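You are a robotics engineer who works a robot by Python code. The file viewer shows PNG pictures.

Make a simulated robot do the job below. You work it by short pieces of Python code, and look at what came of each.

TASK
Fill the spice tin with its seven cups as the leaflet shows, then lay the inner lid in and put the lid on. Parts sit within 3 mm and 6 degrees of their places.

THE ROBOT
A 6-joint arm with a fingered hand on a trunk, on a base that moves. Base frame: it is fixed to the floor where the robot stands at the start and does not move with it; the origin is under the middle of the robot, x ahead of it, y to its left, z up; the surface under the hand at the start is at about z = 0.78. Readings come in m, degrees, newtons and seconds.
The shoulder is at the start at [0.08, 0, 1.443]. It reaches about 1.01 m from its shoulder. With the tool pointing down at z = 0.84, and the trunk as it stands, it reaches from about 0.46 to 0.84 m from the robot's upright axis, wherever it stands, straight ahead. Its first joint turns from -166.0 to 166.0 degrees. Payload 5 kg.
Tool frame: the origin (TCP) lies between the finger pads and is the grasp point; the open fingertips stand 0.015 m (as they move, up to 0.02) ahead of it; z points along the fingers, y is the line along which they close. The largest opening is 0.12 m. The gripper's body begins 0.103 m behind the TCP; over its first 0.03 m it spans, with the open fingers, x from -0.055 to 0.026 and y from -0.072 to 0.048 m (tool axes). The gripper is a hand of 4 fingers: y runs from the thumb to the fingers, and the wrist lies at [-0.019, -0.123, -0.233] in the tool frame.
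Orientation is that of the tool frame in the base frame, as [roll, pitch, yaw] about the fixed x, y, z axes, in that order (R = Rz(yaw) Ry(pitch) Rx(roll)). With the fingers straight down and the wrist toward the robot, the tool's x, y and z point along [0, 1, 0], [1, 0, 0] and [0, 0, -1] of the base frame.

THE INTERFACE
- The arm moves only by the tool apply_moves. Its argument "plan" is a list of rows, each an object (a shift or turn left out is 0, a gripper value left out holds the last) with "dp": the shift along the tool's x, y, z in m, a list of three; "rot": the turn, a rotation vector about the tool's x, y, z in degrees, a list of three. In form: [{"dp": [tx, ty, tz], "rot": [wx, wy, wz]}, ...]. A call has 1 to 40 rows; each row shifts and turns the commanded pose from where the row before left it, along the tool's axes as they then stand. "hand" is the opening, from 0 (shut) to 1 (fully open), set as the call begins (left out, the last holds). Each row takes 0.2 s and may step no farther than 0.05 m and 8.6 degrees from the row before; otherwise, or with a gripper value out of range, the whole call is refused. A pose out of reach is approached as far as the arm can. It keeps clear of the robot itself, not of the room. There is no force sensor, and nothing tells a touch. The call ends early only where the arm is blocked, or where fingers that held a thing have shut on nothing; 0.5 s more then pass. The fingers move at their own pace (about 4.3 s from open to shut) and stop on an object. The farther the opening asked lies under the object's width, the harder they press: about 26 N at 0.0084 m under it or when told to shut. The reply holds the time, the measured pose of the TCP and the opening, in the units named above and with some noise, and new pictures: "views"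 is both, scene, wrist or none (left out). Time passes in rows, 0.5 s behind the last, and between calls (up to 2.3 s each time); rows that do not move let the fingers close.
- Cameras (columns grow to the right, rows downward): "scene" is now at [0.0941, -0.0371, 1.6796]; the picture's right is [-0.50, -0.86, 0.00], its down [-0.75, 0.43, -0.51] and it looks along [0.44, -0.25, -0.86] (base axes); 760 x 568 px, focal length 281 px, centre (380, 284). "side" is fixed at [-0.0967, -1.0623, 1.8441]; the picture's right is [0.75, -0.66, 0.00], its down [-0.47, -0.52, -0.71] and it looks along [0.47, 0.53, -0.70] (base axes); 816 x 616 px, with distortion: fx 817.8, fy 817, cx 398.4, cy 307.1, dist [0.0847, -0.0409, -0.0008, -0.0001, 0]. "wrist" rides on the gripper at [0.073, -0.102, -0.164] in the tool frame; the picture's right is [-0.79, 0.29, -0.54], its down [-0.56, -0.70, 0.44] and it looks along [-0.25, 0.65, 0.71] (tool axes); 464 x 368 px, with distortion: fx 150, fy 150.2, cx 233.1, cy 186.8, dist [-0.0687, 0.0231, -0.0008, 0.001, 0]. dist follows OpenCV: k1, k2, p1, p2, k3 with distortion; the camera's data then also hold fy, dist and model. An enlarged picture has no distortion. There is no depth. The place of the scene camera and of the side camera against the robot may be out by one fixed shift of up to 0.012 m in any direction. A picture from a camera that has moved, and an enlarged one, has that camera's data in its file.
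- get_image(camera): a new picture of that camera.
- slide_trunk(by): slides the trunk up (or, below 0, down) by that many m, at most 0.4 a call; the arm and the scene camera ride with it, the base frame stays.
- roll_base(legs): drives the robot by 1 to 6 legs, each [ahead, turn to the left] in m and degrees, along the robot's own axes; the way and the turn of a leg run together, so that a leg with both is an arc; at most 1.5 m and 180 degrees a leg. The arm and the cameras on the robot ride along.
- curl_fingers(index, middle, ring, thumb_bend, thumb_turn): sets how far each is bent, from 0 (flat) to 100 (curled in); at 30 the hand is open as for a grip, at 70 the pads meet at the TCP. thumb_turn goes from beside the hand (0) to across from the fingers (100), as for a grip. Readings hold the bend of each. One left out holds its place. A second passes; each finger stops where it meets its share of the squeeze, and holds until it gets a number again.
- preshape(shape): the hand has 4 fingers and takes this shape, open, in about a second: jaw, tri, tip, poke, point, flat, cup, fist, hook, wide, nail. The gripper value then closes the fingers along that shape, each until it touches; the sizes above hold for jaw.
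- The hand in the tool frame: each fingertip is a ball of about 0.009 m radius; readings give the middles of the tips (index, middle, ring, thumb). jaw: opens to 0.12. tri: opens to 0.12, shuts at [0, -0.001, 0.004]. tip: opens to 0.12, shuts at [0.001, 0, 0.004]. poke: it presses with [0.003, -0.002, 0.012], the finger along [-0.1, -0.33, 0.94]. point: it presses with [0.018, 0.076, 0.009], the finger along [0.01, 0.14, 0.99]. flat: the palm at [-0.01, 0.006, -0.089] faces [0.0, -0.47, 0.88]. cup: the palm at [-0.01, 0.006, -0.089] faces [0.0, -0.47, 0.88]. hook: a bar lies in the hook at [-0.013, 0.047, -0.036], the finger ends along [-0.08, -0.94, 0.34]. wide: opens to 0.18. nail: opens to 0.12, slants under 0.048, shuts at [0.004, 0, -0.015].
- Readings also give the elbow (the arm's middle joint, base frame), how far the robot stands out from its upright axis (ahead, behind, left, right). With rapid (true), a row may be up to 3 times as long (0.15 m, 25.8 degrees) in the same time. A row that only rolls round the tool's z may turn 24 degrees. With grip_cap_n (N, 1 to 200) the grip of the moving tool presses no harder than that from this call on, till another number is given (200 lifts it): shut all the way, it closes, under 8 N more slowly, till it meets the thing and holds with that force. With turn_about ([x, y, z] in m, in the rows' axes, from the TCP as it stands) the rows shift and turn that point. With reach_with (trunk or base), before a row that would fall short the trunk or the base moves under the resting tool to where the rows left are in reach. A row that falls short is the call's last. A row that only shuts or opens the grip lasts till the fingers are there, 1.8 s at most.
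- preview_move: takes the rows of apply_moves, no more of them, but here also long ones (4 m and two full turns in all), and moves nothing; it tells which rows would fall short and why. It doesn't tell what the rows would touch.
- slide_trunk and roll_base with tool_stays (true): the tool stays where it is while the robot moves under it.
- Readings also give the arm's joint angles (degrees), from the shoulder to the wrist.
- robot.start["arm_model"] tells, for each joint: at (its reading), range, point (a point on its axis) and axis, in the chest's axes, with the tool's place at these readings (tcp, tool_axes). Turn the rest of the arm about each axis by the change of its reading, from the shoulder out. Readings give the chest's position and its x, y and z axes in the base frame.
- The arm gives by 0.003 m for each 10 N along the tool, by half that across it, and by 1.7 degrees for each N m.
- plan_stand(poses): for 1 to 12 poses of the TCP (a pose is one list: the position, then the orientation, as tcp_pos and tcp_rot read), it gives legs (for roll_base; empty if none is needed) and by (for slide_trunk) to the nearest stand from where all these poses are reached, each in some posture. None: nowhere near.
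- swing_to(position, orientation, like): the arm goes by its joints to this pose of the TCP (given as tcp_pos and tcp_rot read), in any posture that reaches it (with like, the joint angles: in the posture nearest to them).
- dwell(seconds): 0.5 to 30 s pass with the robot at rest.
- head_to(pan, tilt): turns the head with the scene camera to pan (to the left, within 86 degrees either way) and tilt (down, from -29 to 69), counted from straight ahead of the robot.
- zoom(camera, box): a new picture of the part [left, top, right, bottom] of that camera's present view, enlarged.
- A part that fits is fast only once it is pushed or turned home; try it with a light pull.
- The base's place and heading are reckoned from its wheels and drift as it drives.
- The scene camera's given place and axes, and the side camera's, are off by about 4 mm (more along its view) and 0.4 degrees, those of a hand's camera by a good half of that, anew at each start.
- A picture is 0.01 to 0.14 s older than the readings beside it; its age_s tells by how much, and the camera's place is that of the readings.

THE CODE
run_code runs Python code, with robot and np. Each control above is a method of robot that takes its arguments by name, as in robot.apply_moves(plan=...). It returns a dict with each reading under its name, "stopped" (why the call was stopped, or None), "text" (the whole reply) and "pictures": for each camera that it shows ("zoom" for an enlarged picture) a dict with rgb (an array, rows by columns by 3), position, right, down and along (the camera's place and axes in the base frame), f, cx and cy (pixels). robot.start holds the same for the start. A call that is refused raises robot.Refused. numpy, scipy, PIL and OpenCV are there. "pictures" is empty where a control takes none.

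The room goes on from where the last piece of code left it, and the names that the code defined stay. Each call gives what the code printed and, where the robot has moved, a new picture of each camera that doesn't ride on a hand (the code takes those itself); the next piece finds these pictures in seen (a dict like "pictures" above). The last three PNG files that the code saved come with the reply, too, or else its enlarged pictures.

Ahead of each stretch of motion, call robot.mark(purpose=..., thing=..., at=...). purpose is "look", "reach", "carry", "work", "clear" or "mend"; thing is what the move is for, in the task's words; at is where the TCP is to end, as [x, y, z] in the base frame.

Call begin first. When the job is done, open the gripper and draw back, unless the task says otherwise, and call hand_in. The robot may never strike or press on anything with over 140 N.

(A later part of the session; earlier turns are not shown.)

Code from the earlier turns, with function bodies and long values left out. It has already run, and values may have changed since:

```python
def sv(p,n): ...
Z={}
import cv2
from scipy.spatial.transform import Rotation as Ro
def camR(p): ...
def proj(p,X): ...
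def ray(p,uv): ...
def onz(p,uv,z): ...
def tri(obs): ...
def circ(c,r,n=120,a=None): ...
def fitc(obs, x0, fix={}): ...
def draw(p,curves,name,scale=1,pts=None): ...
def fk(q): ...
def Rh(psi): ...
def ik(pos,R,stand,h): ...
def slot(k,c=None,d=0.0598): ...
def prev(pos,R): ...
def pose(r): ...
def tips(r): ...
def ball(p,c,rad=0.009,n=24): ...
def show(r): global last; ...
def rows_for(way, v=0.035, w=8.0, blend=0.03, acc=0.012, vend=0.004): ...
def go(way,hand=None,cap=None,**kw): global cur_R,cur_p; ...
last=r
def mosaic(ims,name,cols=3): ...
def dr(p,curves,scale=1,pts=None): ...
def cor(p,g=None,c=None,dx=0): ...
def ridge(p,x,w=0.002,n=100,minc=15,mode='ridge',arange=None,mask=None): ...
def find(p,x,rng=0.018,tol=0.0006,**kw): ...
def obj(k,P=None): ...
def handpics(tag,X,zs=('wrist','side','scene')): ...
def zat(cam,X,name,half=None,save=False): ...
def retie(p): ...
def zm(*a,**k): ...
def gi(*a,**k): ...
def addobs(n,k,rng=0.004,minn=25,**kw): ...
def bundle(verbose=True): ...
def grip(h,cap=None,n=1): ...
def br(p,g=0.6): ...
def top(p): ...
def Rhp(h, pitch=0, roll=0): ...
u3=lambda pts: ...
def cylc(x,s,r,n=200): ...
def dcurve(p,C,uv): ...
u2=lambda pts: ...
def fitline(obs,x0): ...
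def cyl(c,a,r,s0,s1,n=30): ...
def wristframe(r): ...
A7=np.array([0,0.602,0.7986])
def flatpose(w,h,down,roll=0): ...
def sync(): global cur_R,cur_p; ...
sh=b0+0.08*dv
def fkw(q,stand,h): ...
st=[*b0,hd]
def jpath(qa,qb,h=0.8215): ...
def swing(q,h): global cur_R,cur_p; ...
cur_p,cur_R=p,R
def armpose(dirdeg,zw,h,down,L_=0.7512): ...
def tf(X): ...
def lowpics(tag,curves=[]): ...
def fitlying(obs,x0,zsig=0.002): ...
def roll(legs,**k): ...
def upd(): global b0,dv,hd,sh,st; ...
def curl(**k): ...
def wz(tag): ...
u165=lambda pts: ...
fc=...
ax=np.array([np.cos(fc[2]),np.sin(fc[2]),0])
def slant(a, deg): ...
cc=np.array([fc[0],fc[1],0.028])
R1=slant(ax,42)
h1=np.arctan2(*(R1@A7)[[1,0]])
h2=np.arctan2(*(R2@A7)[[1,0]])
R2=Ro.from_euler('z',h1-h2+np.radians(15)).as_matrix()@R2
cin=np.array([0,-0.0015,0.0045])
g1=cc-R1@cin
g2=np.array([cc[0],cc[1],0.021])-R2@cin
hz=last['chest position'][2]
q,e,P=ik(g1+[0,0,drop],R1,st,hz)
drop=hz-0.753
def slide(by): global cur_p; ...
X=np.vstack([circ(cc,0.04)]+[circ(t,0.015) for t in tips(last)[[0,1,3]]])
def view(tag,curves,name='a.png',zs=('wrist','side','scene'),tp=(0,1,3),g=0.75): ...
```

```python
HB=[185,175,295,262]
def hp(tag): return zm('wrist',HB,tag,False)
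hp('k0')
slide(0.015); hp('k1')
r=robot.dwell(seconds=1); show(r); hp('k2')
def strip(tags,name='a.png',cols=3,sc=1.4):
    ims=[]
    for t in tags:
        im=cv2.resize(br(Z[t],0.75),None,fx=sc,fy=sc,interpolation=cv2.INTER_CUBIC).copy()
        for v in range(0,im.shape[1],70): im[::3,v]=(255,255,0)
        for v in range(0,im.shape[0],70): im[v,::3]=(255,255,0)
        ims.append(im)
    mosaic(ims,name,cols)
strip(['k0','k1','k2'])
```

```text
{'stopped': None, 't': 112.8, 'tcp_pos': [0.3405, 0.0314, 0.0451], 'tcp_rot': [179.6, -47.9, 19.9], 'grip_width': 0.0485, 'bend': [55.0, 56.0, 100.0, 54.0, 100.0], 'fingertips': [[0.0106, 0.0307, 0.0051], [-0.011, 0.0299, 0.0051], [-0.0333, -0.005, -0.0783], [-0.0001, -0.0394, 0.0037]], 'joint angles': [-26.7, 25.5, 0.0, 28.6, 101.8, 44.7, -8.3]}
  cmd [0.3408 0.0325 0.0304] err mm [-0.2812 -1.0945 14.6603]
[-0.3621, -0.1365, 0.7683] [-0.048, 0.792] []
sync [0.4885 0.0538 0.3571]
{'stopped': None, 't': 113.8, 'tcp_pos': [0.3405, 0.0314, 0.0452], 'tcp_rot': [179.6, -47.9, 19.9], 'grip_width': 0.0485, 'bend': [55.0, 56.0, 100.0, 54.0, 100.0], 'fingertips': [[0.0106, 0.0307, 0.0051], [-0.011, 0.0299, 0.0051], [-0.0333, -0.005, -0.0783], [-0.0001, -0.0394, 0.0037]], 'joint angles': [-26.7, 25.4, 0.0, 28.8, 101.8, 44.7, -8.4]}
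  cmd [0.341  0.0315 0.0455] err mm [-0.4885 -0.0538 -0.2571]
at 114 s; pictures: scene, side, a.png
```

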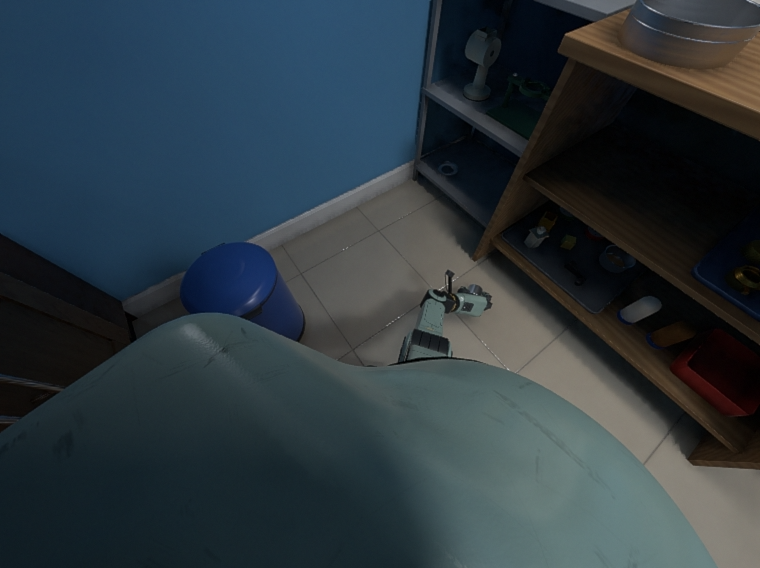

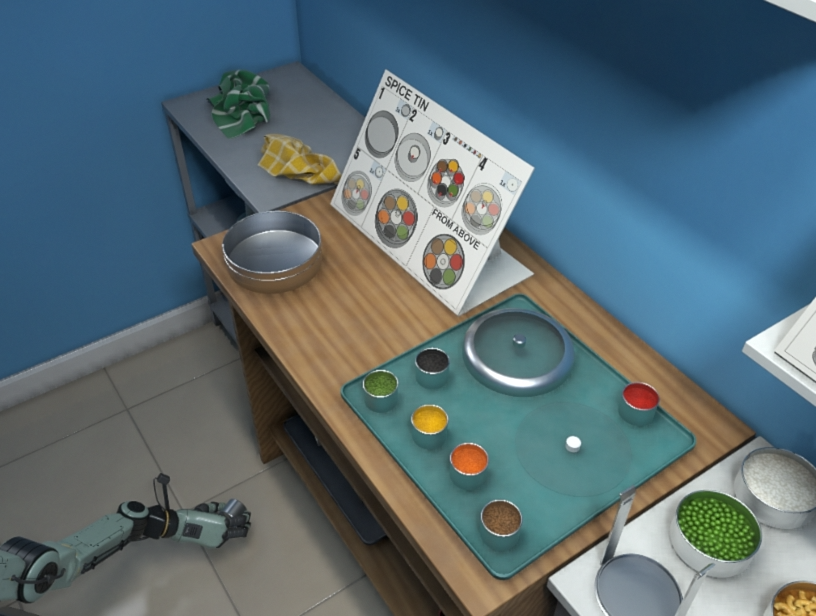

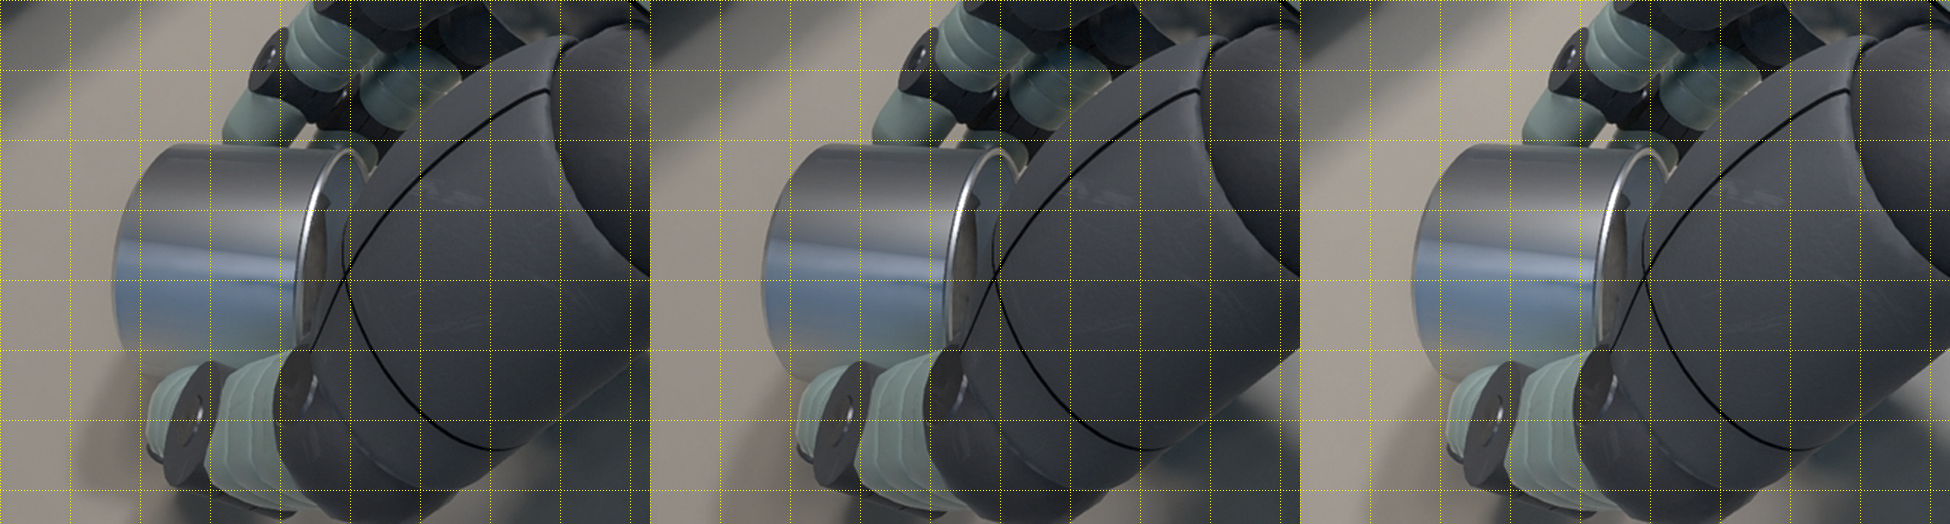

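```python
cin=np.array([0,-0.004,0.0045]); g2=np.array([0.335,0.0335,0.021])-R2@cin
robot.mark(purpose='mend',thing='white cup',at=g2.tolist())
go([(g2+[0,0,0.016],R2)],v=0.02,w=7,acc=0.008); hp('k3')
X=circ([0.335,0.0335,0.03],0.06); handpics('g17',X,('side',)); Z['g17_side']['rgb']=Z['g17_side']['rgb'][100:474,170:634]
strip(['k2','k3','g17_side'])
```

```text
21 rows
{'stopped': None, 't': 118.4, 'tcp_pos': [0.3367, 0.0397, 0.0403], 'tcp_rot': [179.5, 41.9, 120.3], 'grip_width': 0.0485, 'bend': [55.0, 56.0, 100.0, 54.0, 100.0], 'fingertips': [[0.0106, 0.0307, 0.0051], [-0.011, 0.0299, 0.0051], [-0.0333, -0.005, -0.0783], [-0.0001, -0.0394, 0.0037]], 'joint angles': [-26.0, 26.5, 0.0, 35.4, 114.0, 33.3, -148.8]}
  cmd [0.3369 0.0381 0.0403] err mm [-0.1842  1.5614 -0.0442]
at 118 s; pictures: scene, side, a.png
```

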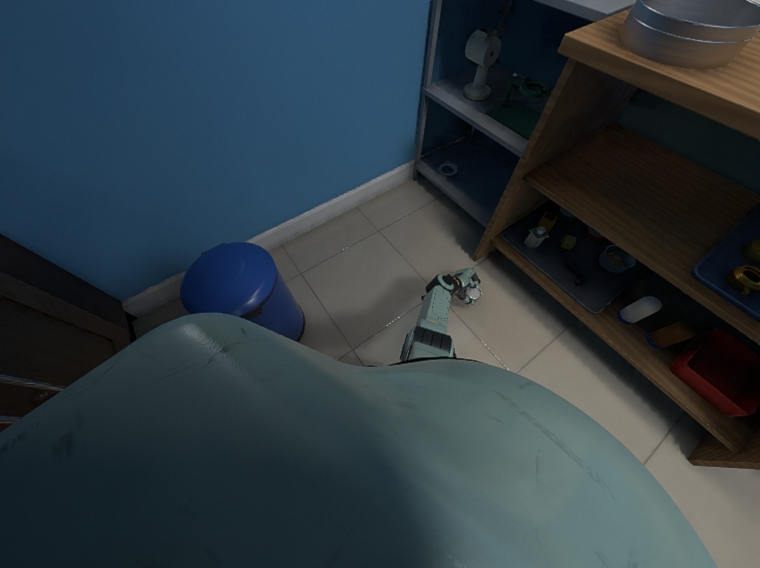

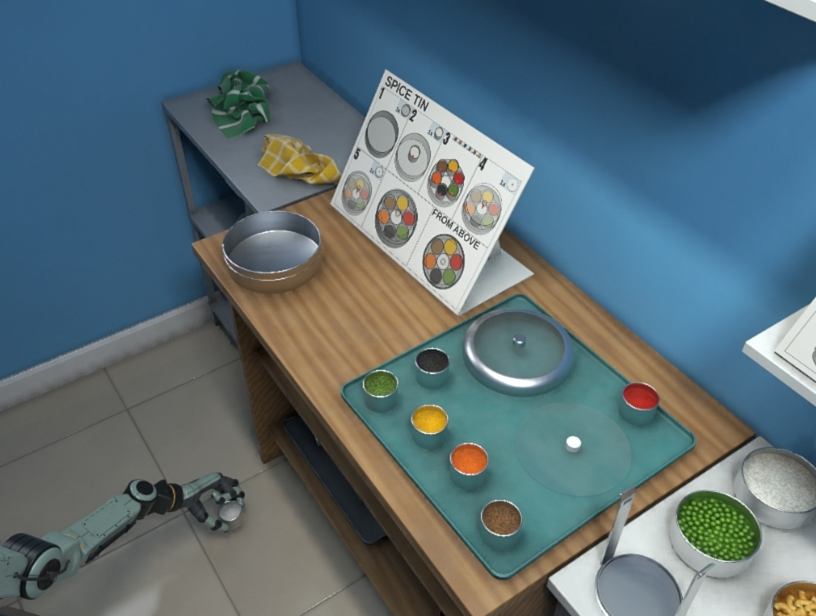

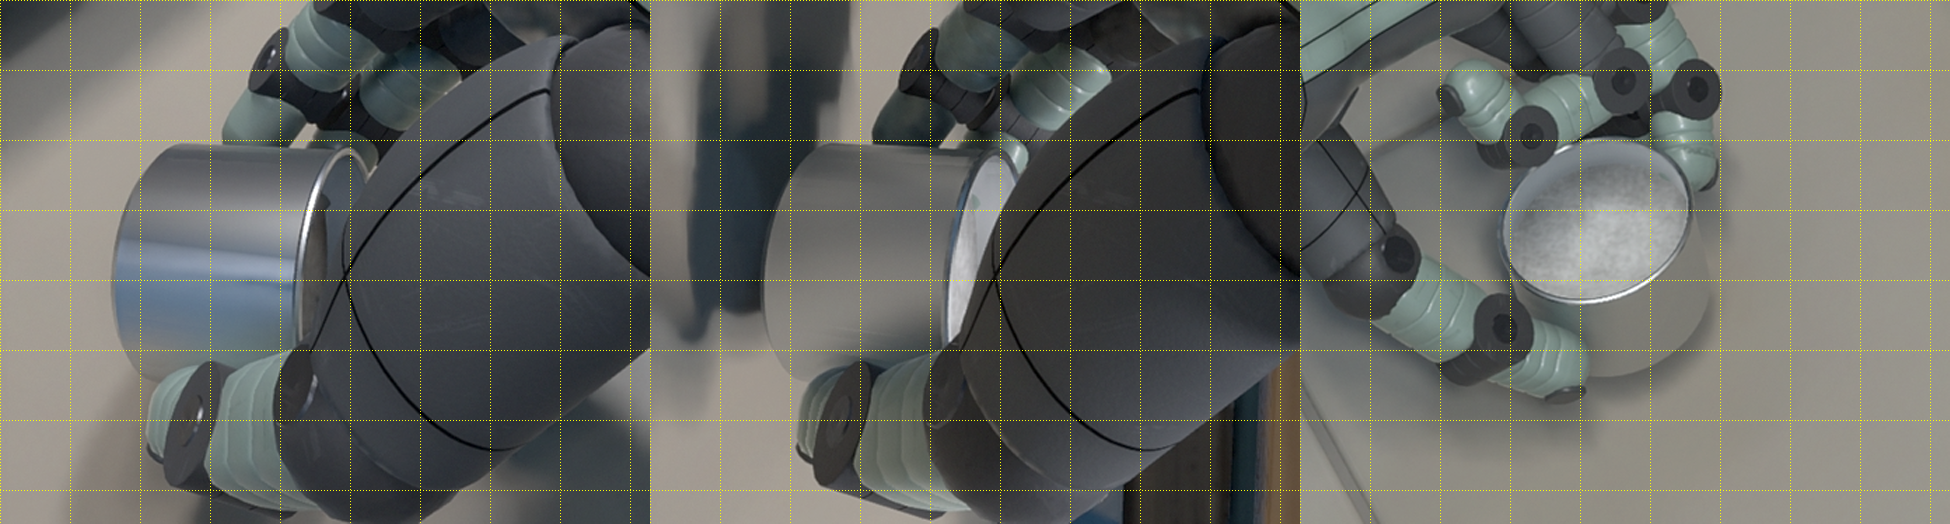

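```python
slide(-0.0165)
grip(0.75)
slide(0.19)
upd(); hz=last['chest position'][2]; cf=np.array([0.335,0.0345,0.0415])
Rt=Rh(15); tgt=cf+[0,0,-0.004+(hz-0.80)]
q,e,P=ik(tgt,Rt,st,hz); print(q,e,tgt)
ft=np.array(last['fingertips']); jpath(np.array(last['joint angles']),q,hz)
p=zat('side',circ(cf,0.06),'g18_side',save=True)
```

```text
{'stopped': None, 't': 119.2, 'tcp_pos': [0.337, 0.0379, 0.0237], 'tcp_rot': [-179.8, 42.0, 120.9], 'grip_width': 0.0487, 'bend': [55.0, 56.0, 100.0, 54.0, 100.0], 'fingertips': [[0.0106, 0.0307, 0.0051], [-0.011, 0.0299, 0.0051], [-0.0333, -0.005, -0.0783], [-0.0001, -0.0394, 0.0037]], 'joint angles': [-26.0, 26.6, 0.0, 35.3, 114.5, 33.6, -149.5]}
  cmd [0.3369 0.0381 0.0403] err mm [  0.1158  -0.2386 -16.6442]
[-0.3629, -0.1369, 0.7515] [-0.031, 0.809] []
sync [-0.7207  1.1438 -0.0582]
{'stopped': None, 't': 121.2, 'tcp_pos': [0.3358, 0.0386, 0.0235], 'tcp_rot': [-179.6, 42.0, 121.0], 'grip_width': 0.0906, 'bend': [40.0, 40.0, 95.0, 40.0, 99.0], 'fingertips': [[0.0107, 0.0546, 0.0052], [-0.0104, 0.0534, 0.0047], [-0.0326, -0.0083, -0.0666], [-0.0003, -0.055, 0.0039]], 'joint angles': [-26.0, 26.9, 0.0, 34.6, 114.0, 33.4, -148.9]}
  cmd [0.3363 0.039  0.0236] err mm [-0.4793 -0.4438 -0.1418]
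{'stopped': None, 't': 124.1, 'tcp_pos': [0.3357, 0.0392, 0.213], 'tcp_rot': [-179.6, 42.0, 121.0], 'grip_width': 0.0906, 'bend': [40.0, 40.0, 95.0, 40.0, 99.0], 'fingertips': [[0.0107, 0.0546, 0.0052], [-0.0104, 0.0534, 0.0047], [-0.0326, -0.0083, -0.0666], [-0.0003, -0.055, 0.0039]], 'joint angles': [-26.1, 26.7, 0.0, 35.0, 114.3, 33.6, -149.2]}
  cmd [0.3363 0.039  0.0236] err mm [ -0.5793   0.1562 189.3582]
[-0.362, -0.1363, 0.9416] [-0.221, 0.619] []
sync [ 0.2951 -0.8373  0.7953]
[-11.3941  29.9087   0.      31.6151   2.6556 -24.5713  -3.8792] 1.3577365030495694e-13 [0.335  0.0345 0.1791]
[ -26.   27.    0.   35.  114.   34. -149.] tcp [0.336 0.04  0.214] wrist [0.159 0.099 0.4  ] tips minz 0.202 maxx 0.387 down 36.5
[ -24.   27.    0.   35.  100.   26. -131.] tcp [0.371 0.055 0.235] wrist [0.168 0.086 0.402] tips minz 0.222 maxx 0.421 down 29.7
[ -22.   28.    0.   34.   86.   19. -113.] tcp [0.392 0.075 0.25 ] wrist [0.177 0.072 0.403] tips minz 0.229 maxx 0.44 down 25.5
[-21.  28.   0.  34.  72.  12. -95.] tcp [0.401 0.094 0.255] wrist [0.185 0.058 0.405] tips minz 0.231 maxx 0.447 down 24.2
[-19.  28.   0.  33.  58.   5. -77.] tcp [0.398 0.108 0.251] wrist [0.193 0.044 0.406] tips minz 0.225 maxx 0.445 down 25.9
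[-17.  29.   0.  33.  45.  -3. -58.] tcp [0.386 0.11  0.237] wrist [0.201 0.029 0.408] tips minz 0.213 maxx 0.435 down 30.3
[-15.  29.   0.  32.  31. -10. -40.] tcp [0.369 0.1   0.218] wrist [0.208 0.015 0.409] tips minz 0.199 maxx 0.421 down 36.9
[-13.  30.   0.  32.  17. -17. -22.] tcp [0.351 0.074 0.197] wrist [ 0.215 -0.001  0.411] tips minz 0.185 maxx 0.405 down 44.9
[-11.  30.   0.  32.   3. -25.  -4.] tcp [0.335 0.034 0.179] wrist [ 0.221 -0.016  0.412] tips minz 0.174 maxx 0.389 down 53.0
at 124 s; pictures: scene, side, g18_side.png
```

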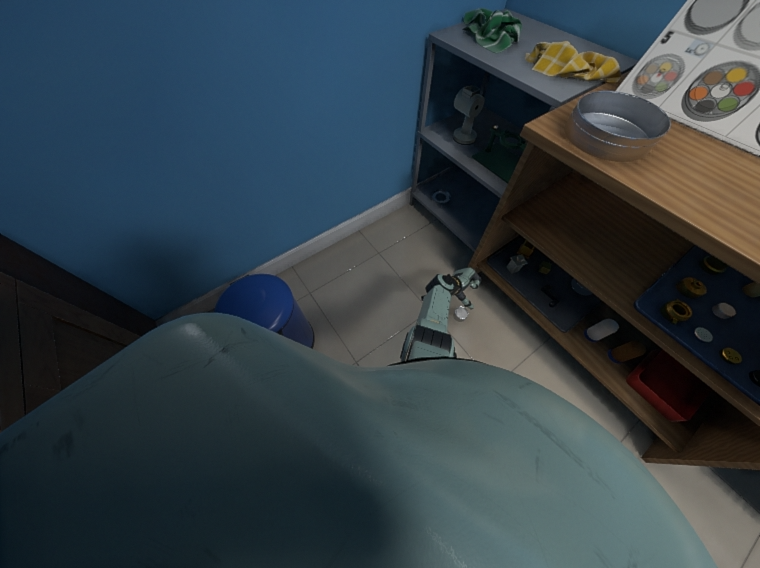

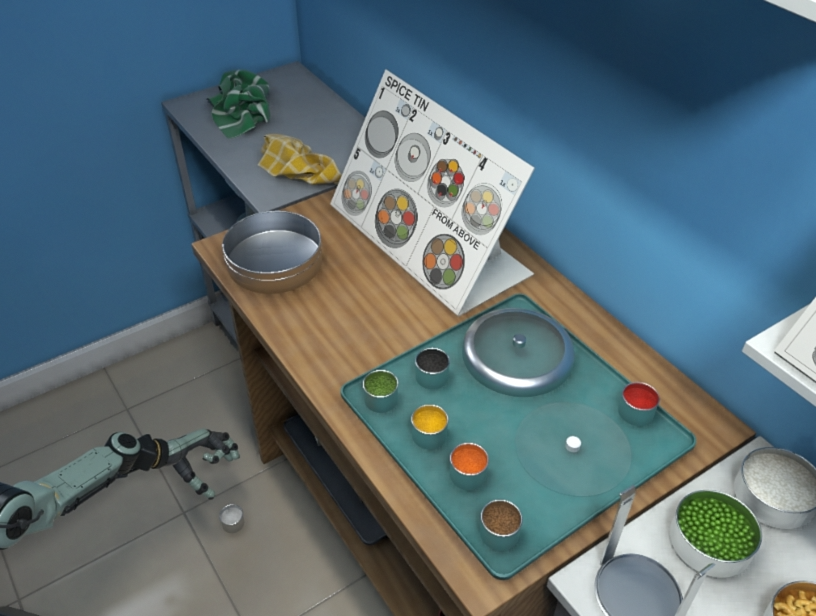

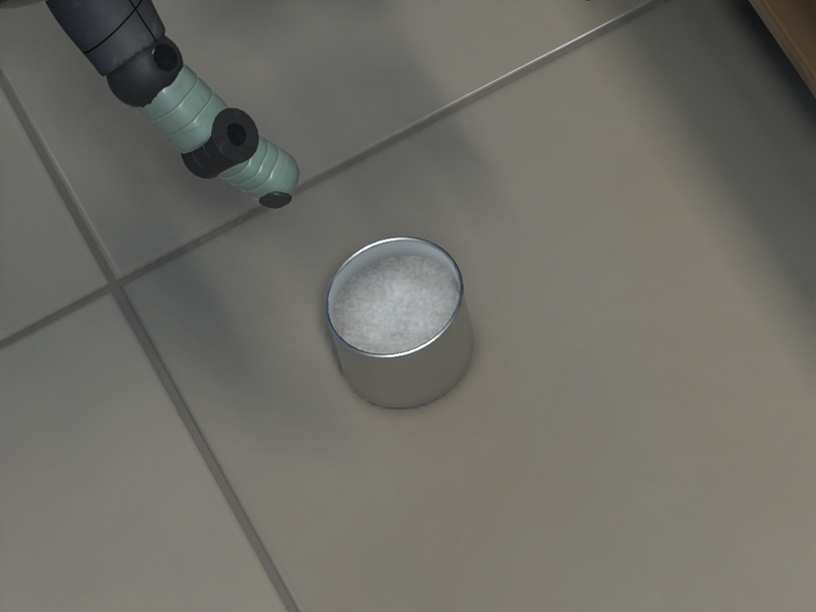

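```python
robot.mark(purpose='mend',thing='white cup',at=(cf+[0,0,-0.005]).tolist())
r=robot.swing_to(position=tgt.tolist(),orientation=[180,0,105],like=q.tolist()); cur_p,cur_R=tgt.copy(),Rt; show(r)
show(robot.preshape(shape='tip'))
slide(-0.11)
c=np.r_[cf,0.028]; handpics('g19',circ(cf,0.045),('wrist','side'))
x,uv=find(cor(Z['g19_wrist']),c,rng=0.006); print(x,len(uv))
view('g19',[circ(x,x[3],40)],zs=('wrist','side'),tp=(0,3))
```

```text
{'stopped': None, 't': 129.5, 'tcp_pos': [0.3343, 0.0351, 0.1784], 'tcp_rot': [179.9, 0.0, 105.3], 'grip_width': 0.0907, 'bend': [40.0, 40.0, 95.0, 40.0, 99.0], 'fingertips': [[0.0107, 0.0546, 0.0052], [-0.0104, 0.0534, 0.0047], [-0.0326, -0.0083, -0.0666], [-0.0003, -0.055, 0.0039]], 'joint angles': [-11.4, 30.1, 0.0, 31.1, 3.2, -24.2, -4.6]}
  cmd [0.335  0.0345 0.1791] err mm [-0.7  0.6 -0.7]
{'stopped': None, 't': 130.4, 'tcp_pos': [0.3344, 0.0352, 0.1787], 'tcp_rot': [179.9, 0.0, 105.3], 'grip_width': 0.1144, 'bend': [30.0, 92.0, 95.0, 33.0, 97.0], 'fingertips': [[0.0003, 0.0677, 0.0028], [-0.0112, -0.0041, -0.054], [-0.0326, -0.0083, -0.0666], [-0.0003, -0.0692, 0.0023]], 'joint angles': [-11.4, 30.1, 0.0, 31.2, 3.1, -24.2, -4.5]}
  cmd [0.335  0.0345 0.1791] err mm [-0.6  0.7 -0.4]
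{'stopped': None, 't': 132.3, 'tcp_pos': [0.3349, 0.0345, 0.0695], 'tcp_rot': [-180.0, 0.0, 104.6], 'grip_width': 0.1145, 'bend': [30.0, 93.0, 95.0, 33.0, 97.0], 'fingertips': [[0.0003, 0.0677, 0.0028], [-0.012, -0.004, -0.0553], [-0.0326, -0.0083, -0.0666], [0.0003, -0.0707, 0.0016]], 'joint angles': [-11.5, 30.1, 0.0, 31.1, 2.2, -24.2, -3.2]}
  cmd [0.335  0.0345 0.1791] err mm [  -0.1    0.  -109.6]
[-0.3633, -0.1372, 0.8328] [-0.111, 0.729] []
sync [ 0.5287 -0.141  -0.875 ]
[0.3339 0.0331 0.0415 0.028 ] 39
at 132 s; pictures: scene, side, a.png
```

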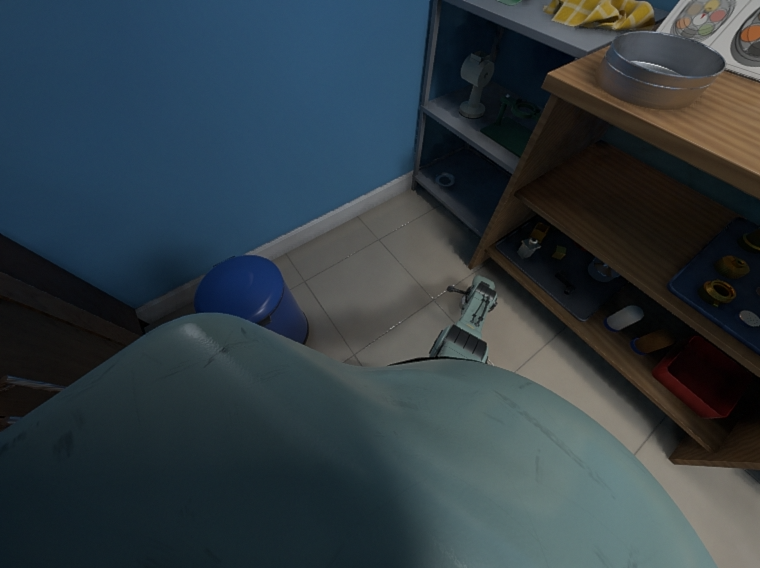

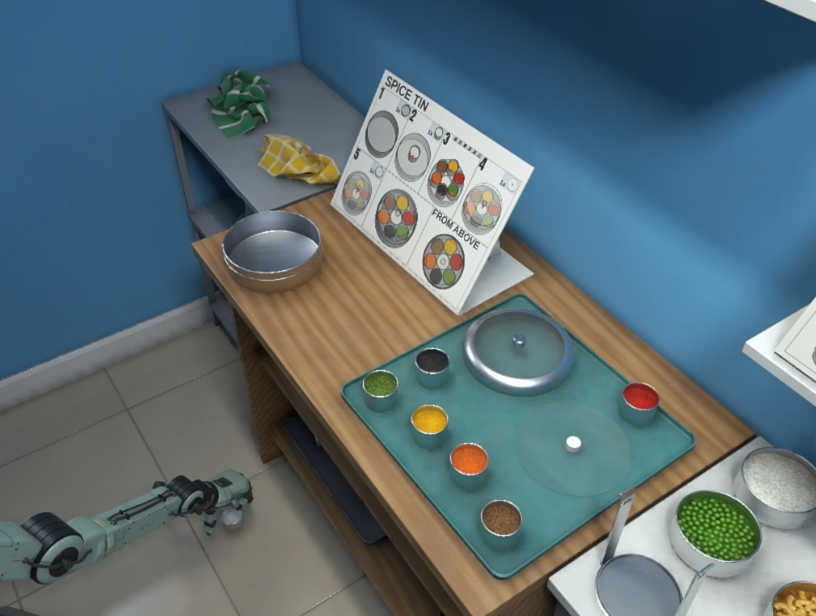

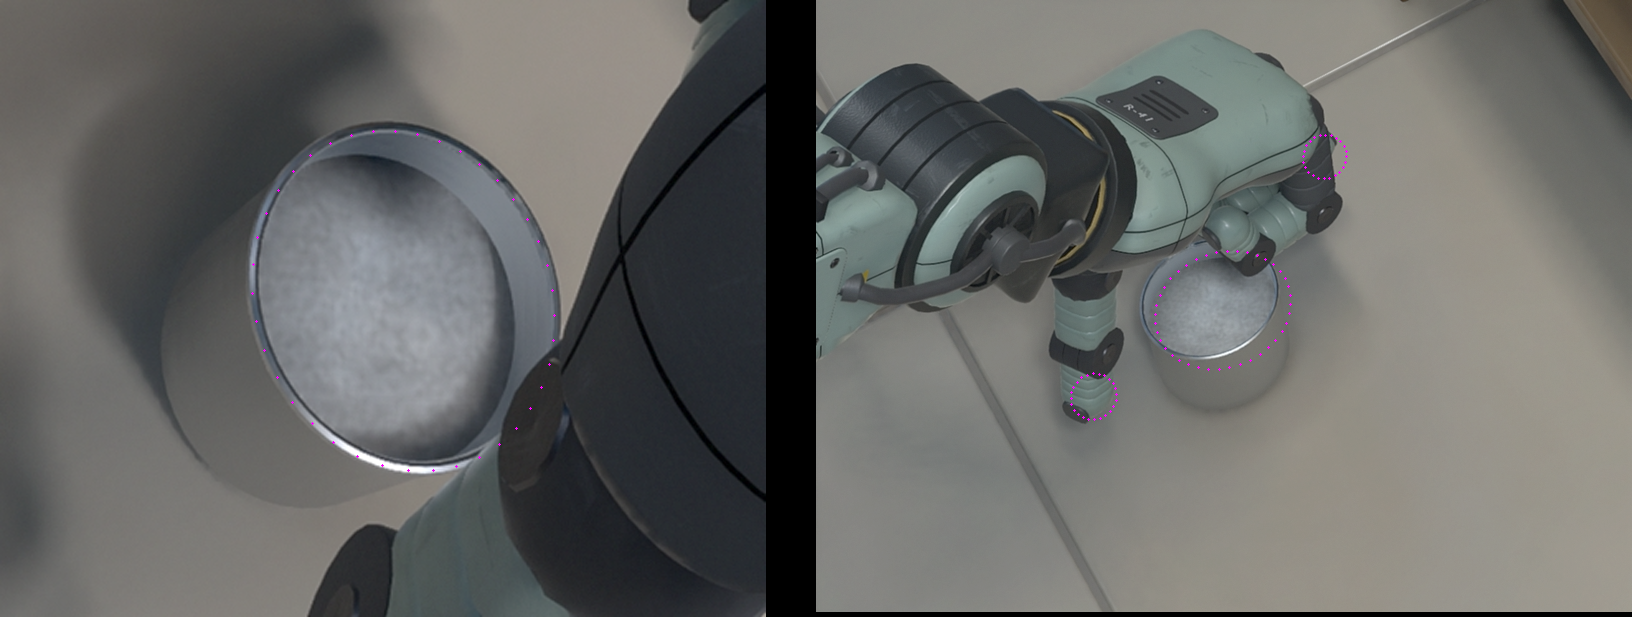

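```python
q=cor(Z['g19_wrist']); uv=u165([(253,270),(275,192),(320,141),(380,126),(440,140),(500,185),(540,245),(556,315),(270,360),(315,425),(370,462),(425,469)])
print(fitc([(q,uv)],c,{3:0.0279})); x,e=fitc([(q,uv)],c,{2:0.0412}); print(x,e)
tgt=x[:3]-Rt@[0.0045,-0.002,-0.0075]
go([(tgt+[0,0,0.025],Rt)],hand=0.58,v=0.008,acc=0.004)
slide(-0.025); hp('m0')
grip(0,6); hp('m1')
r=robot.dwell(seconds=1.5); show(r); hp('m2')
strip(['m0','m1','m2'])
```

```text
(array([0.3333, 0.0337, 0.0428, 0.0279]), 0.34860067608038586)
[0.3343 0.0333 0.0412 0.0281] 0.35181659463859505
3 rows
{'stopped': None, 't': 133.4, 'tcp_pos': [0.337, 0.0282, 0.06], 'tcp_rot': [179.9, 0.0, 104.6], 'grip_width': 0.0767, 'bend': [43.0, 93.0, 95.0, 45.0, 99.0], 'fingertips': [[0.0008, 0.0471, 0.0052], [-0.012, -0.004, -0.0553], [-0.0326, -0.0083, -0.0666], [-0.0003, -0.0464, 0.0036]], 'joint angles': [-10.8, 34.0, 0.0, 21.5, 4.4, -18.5, -5.9]}
  cmd [0.3374 0.0295 0.0587] err mm [-0.3514 -1.2694  1.3   ]
{'stopped': None, 't': 134.5, 'tcp_pos': [0.3374, 0.0292, 0.0336], 'tcp_rot': [179.9, 0.0, 104.6], 'grip_width': 0.0695, 'bend': [46.0, 93.0, 95.0, 47.0, 100.0], 'fingertips': [[-0.0002, 0.0437, 0.0055], [-0.0127, -0.0041, -0.0557], [-0.0332, -0.0073, -0.0649], [-0.0001, -0.044, 0.0043]], 'joint angles': [-10.8, 34.2, 0.0, 21.1, 4.4, -18.3, -5.9]}
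  cmd [0.3374 0.0295 0.0587] err mm [  0.0486  -0.2694 -25.1   ]
[-0.3632, -0.1374, 0.8067] [-0.086, 0.754] []
sync [-0.1841 -0.2735  0.7051]
{'stopped': None, 't': 136.0, 'tcp_pos': [0.3369, 0.0291, 0.0331], 'tcp_rot': [-180.0, 0.0, 104.6], 'grip_width': 0.0521, 'bend': [53.0, 96.0, 98.0, 52.0, 100.0], 'fingertips': [[0.0001, 0.0343, 0.0053], [-0.0112, -0.0038, -0.0606], [-0.0329, -0.0081, -0.0699], [0.0006, -0.0358, 0.003]], 'joint angles': [-10.8, 34.2, 0.0, 20.9, 4.4, -18.2, -5.9]}
  cmd [0.3372 0.0289 0.0343] err mm [-0.3159  0.1735 -1.2051]
{'stopped': None, 't': 137.5, 'tcp_pos': [0.337, 0.0292, 0.0331], 'tcp_rot': [179.9, 0.0, 104.6], 'grip_width': 0.0516, 'bend': [53.0, 100.0, 100.0, 52.0, 100.0], 'fingertips': [[0.0001, 0.0343, 0.0053], [-0.0121, -0.0023, -0.0688], [-0.0333, -0.0049, -0.0774], [0.0006, -0.0358, 0.003]], 'joint angles': [-10.8, 34.2, 0.0, 20.9, 4.4, -18.2, -5.9]}
  cmd [0.3372 0.0289 0.0343] err mm [-0.2159  0.2735 -1.2051]
at 138 s; pictures: scene, side, a.png
```

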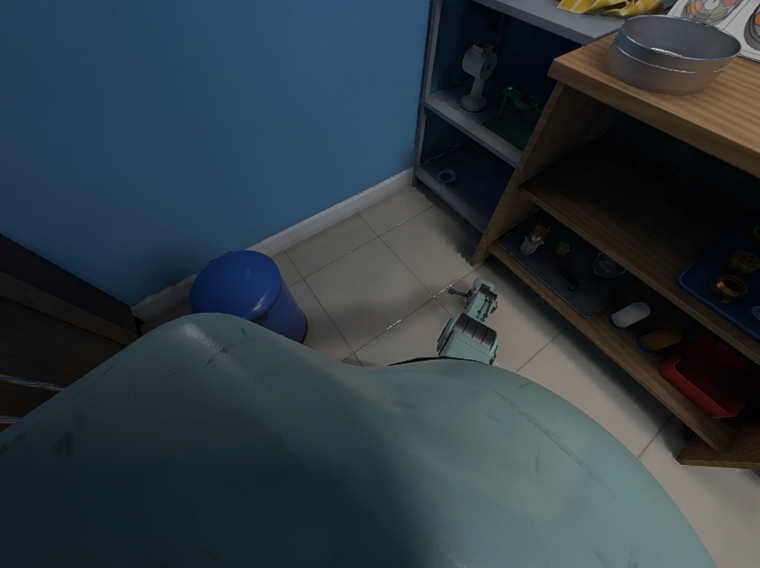

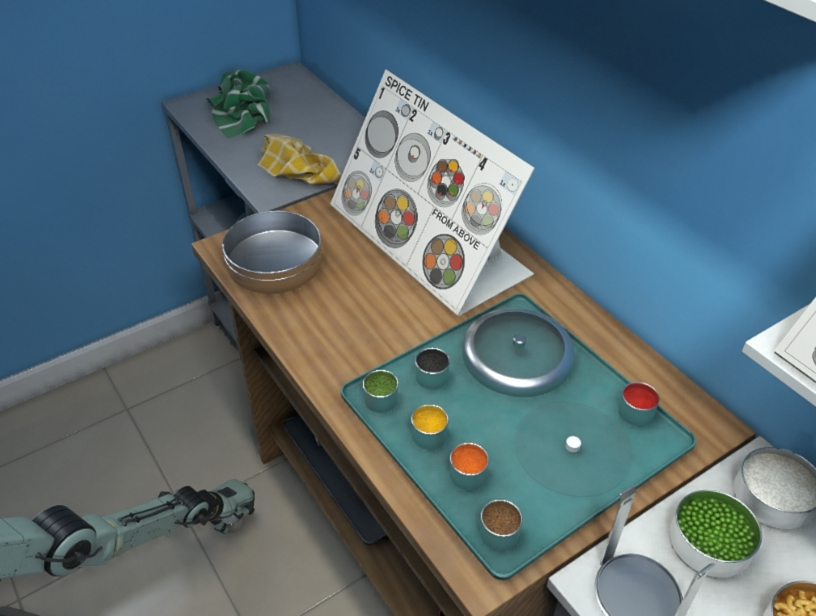

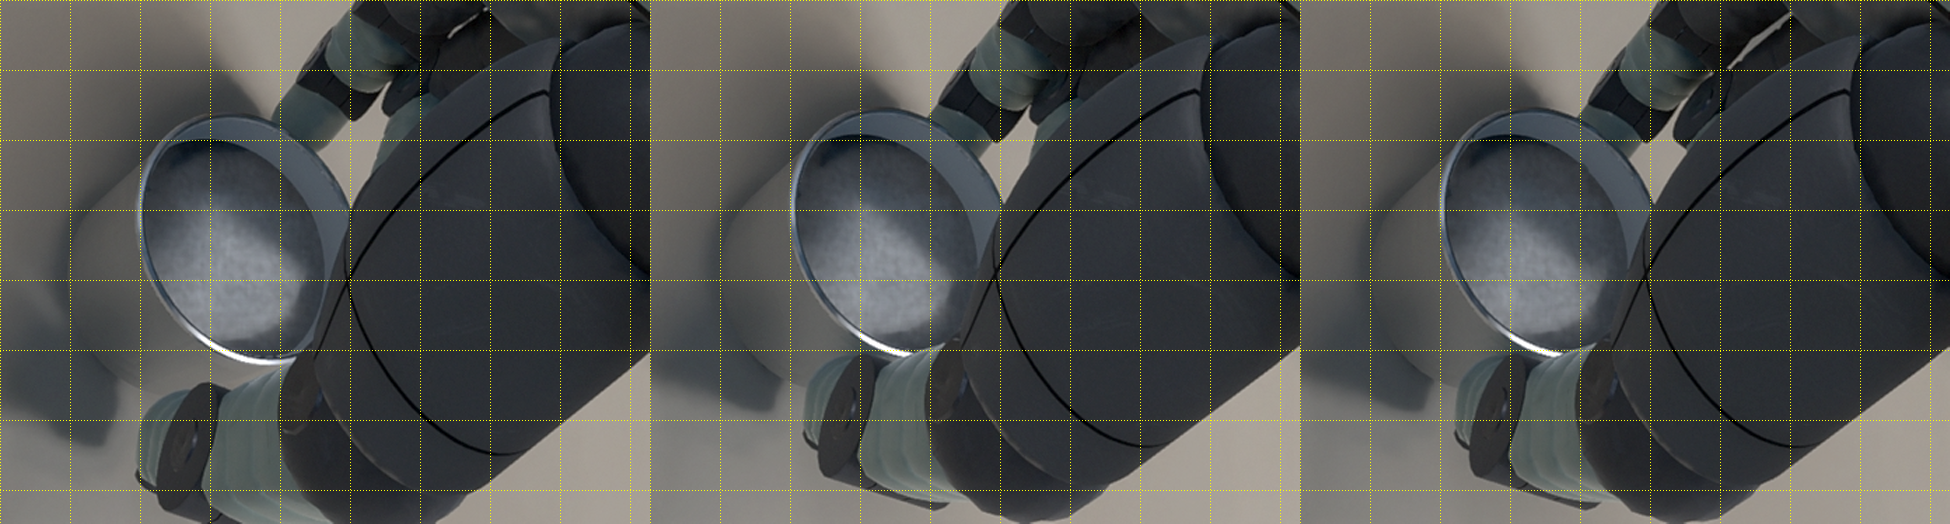

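```python
go([(cur_p+[0,0,0.007],Rt)],v=0.006,acc=0.004); hp('m3')
r=robot.dwell(seconds=1); show(r); hp('m4')
strip(['m2','m3','m4'])
```

```text
3 rows
{'stopped': None, 't': 138.7, 'tcp_pos': [0.338, 0.0289, 0.0411], 'tcp_rot': [-180.0, 0.0, 104.6], 'grip_width': 0.0516, 'bend': [53.0, 100.0, 100.0, 52.0, 100.0], 'fingertips': [[0.0001, 0.0343, 0.0053], [-0.0121, -0.0023, -0.0688], [-0.0333, -0.0049, -0.0774], [0.0006, -0.0358, 0.003]], 'joint angles': [-10.8, 31.5, 0.0, 27.6, 3.6, -22.2, -5.1]}
  cmd [0.3372 0.0289 0.0413] err mm [ 0.7841 -0.0265 -0.2051]
{'stopped': None, 't': 139.7, 'tcp_pos': [0.3384, 0.0289, 0.0413], 'tcp_rot': [179.9, 0.0, 104.6], 'grip_width': 0.0516, 'bend': [53.0, 100.0, 100.0, 52.0, 100.0], 'fingertips': [[0.0001, 0.0343, 0.0053], [-0.0121, -0.0023, -0.0688], [-0.0333, -0.0049, -0.0774], [0.0006, -0.0358, 0.003]], 'joint angles': [-10.8, 31.6, 0.0, 27.6, 3.6, -22.2, -5.2]}
  cmd [0.3372 0.0289 0.0413] err mm [ 1.1841 -0.0265 -0.0051]
at 140 s; pictures: scene, side, a.png
```

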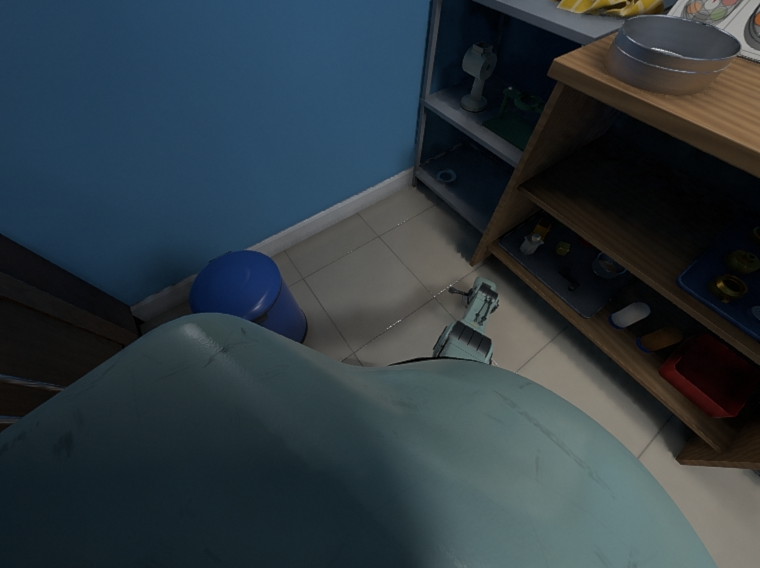

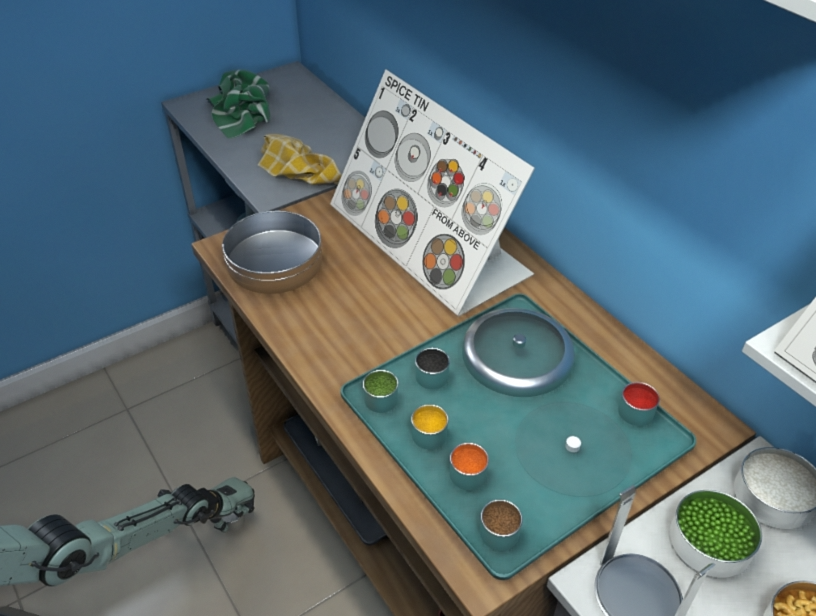

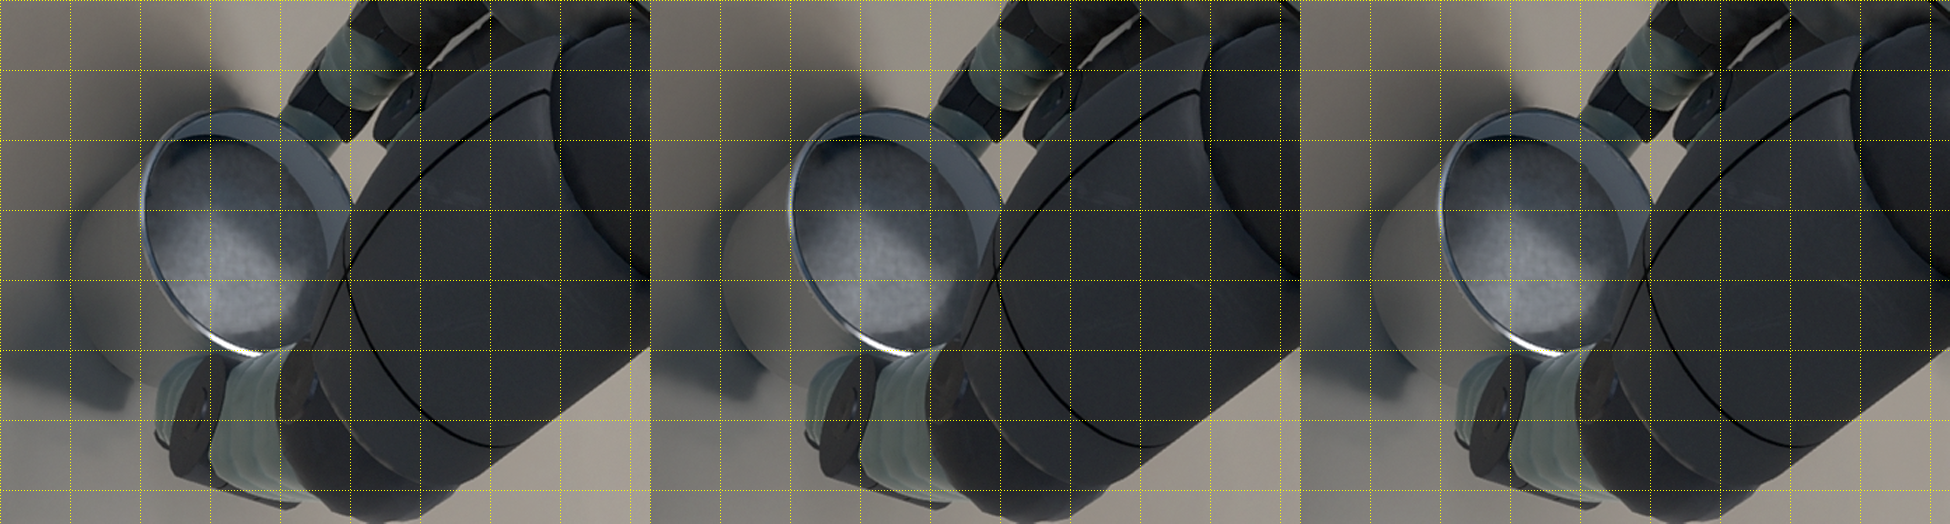

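```python
upd(); Rz=Ro.from_euler('z',-13,degrees=True).as_matrix(); o=np.r_[sh,0]
go([(o+Rz@(cur_p-o),Rh(-8))]); hp('m5')
strip(['m2','m4','m5'])
for a,b in [('m2','m4'),('m4','m5')]:
    A_,B_=[cv2.cvtColor(Z[n]['rgb'],cv2.COLOR_RGB2GRAY).astype(np.float32)[70:200,90:200] for n in(a,b)]; print(cv2.phaseCorrelate(A_,B_))
```

```text
8 rows
{'stopped': None, 't': 141.5, 'tcp_pos': [0.3576, -0.1152, 0.0407], 'tcp_rot': [-179.9, -0.3, 82.0], 'grip_width': 0.0516, 'bend': [53.0, 100.0, 100.0, 52.0, 100.0], 'fingertips': [[0.0001, 0.0343, 0.0053], [-0.0121, -0.0023, -0.0688], [-0.0333, -0.0049, -0.0774], [0.0006, -0.0358, 0.003]], 'joint angles': [-0.1, 30.5, 0.0, 29.6, -14.0, -24.3, 20.8]}
  cmd [ 0.3582 -0.1148  0.0413] err mm [-0.573  -0.3551 -0.6051]
((-1.1430315095098749, 0.4882257101302798), 0.9015873544010116)
((-0.7196814834389613, -0.4411477043030203), 0.5973748539112232)
at 142 s; pictures: scene, side, a.png
```

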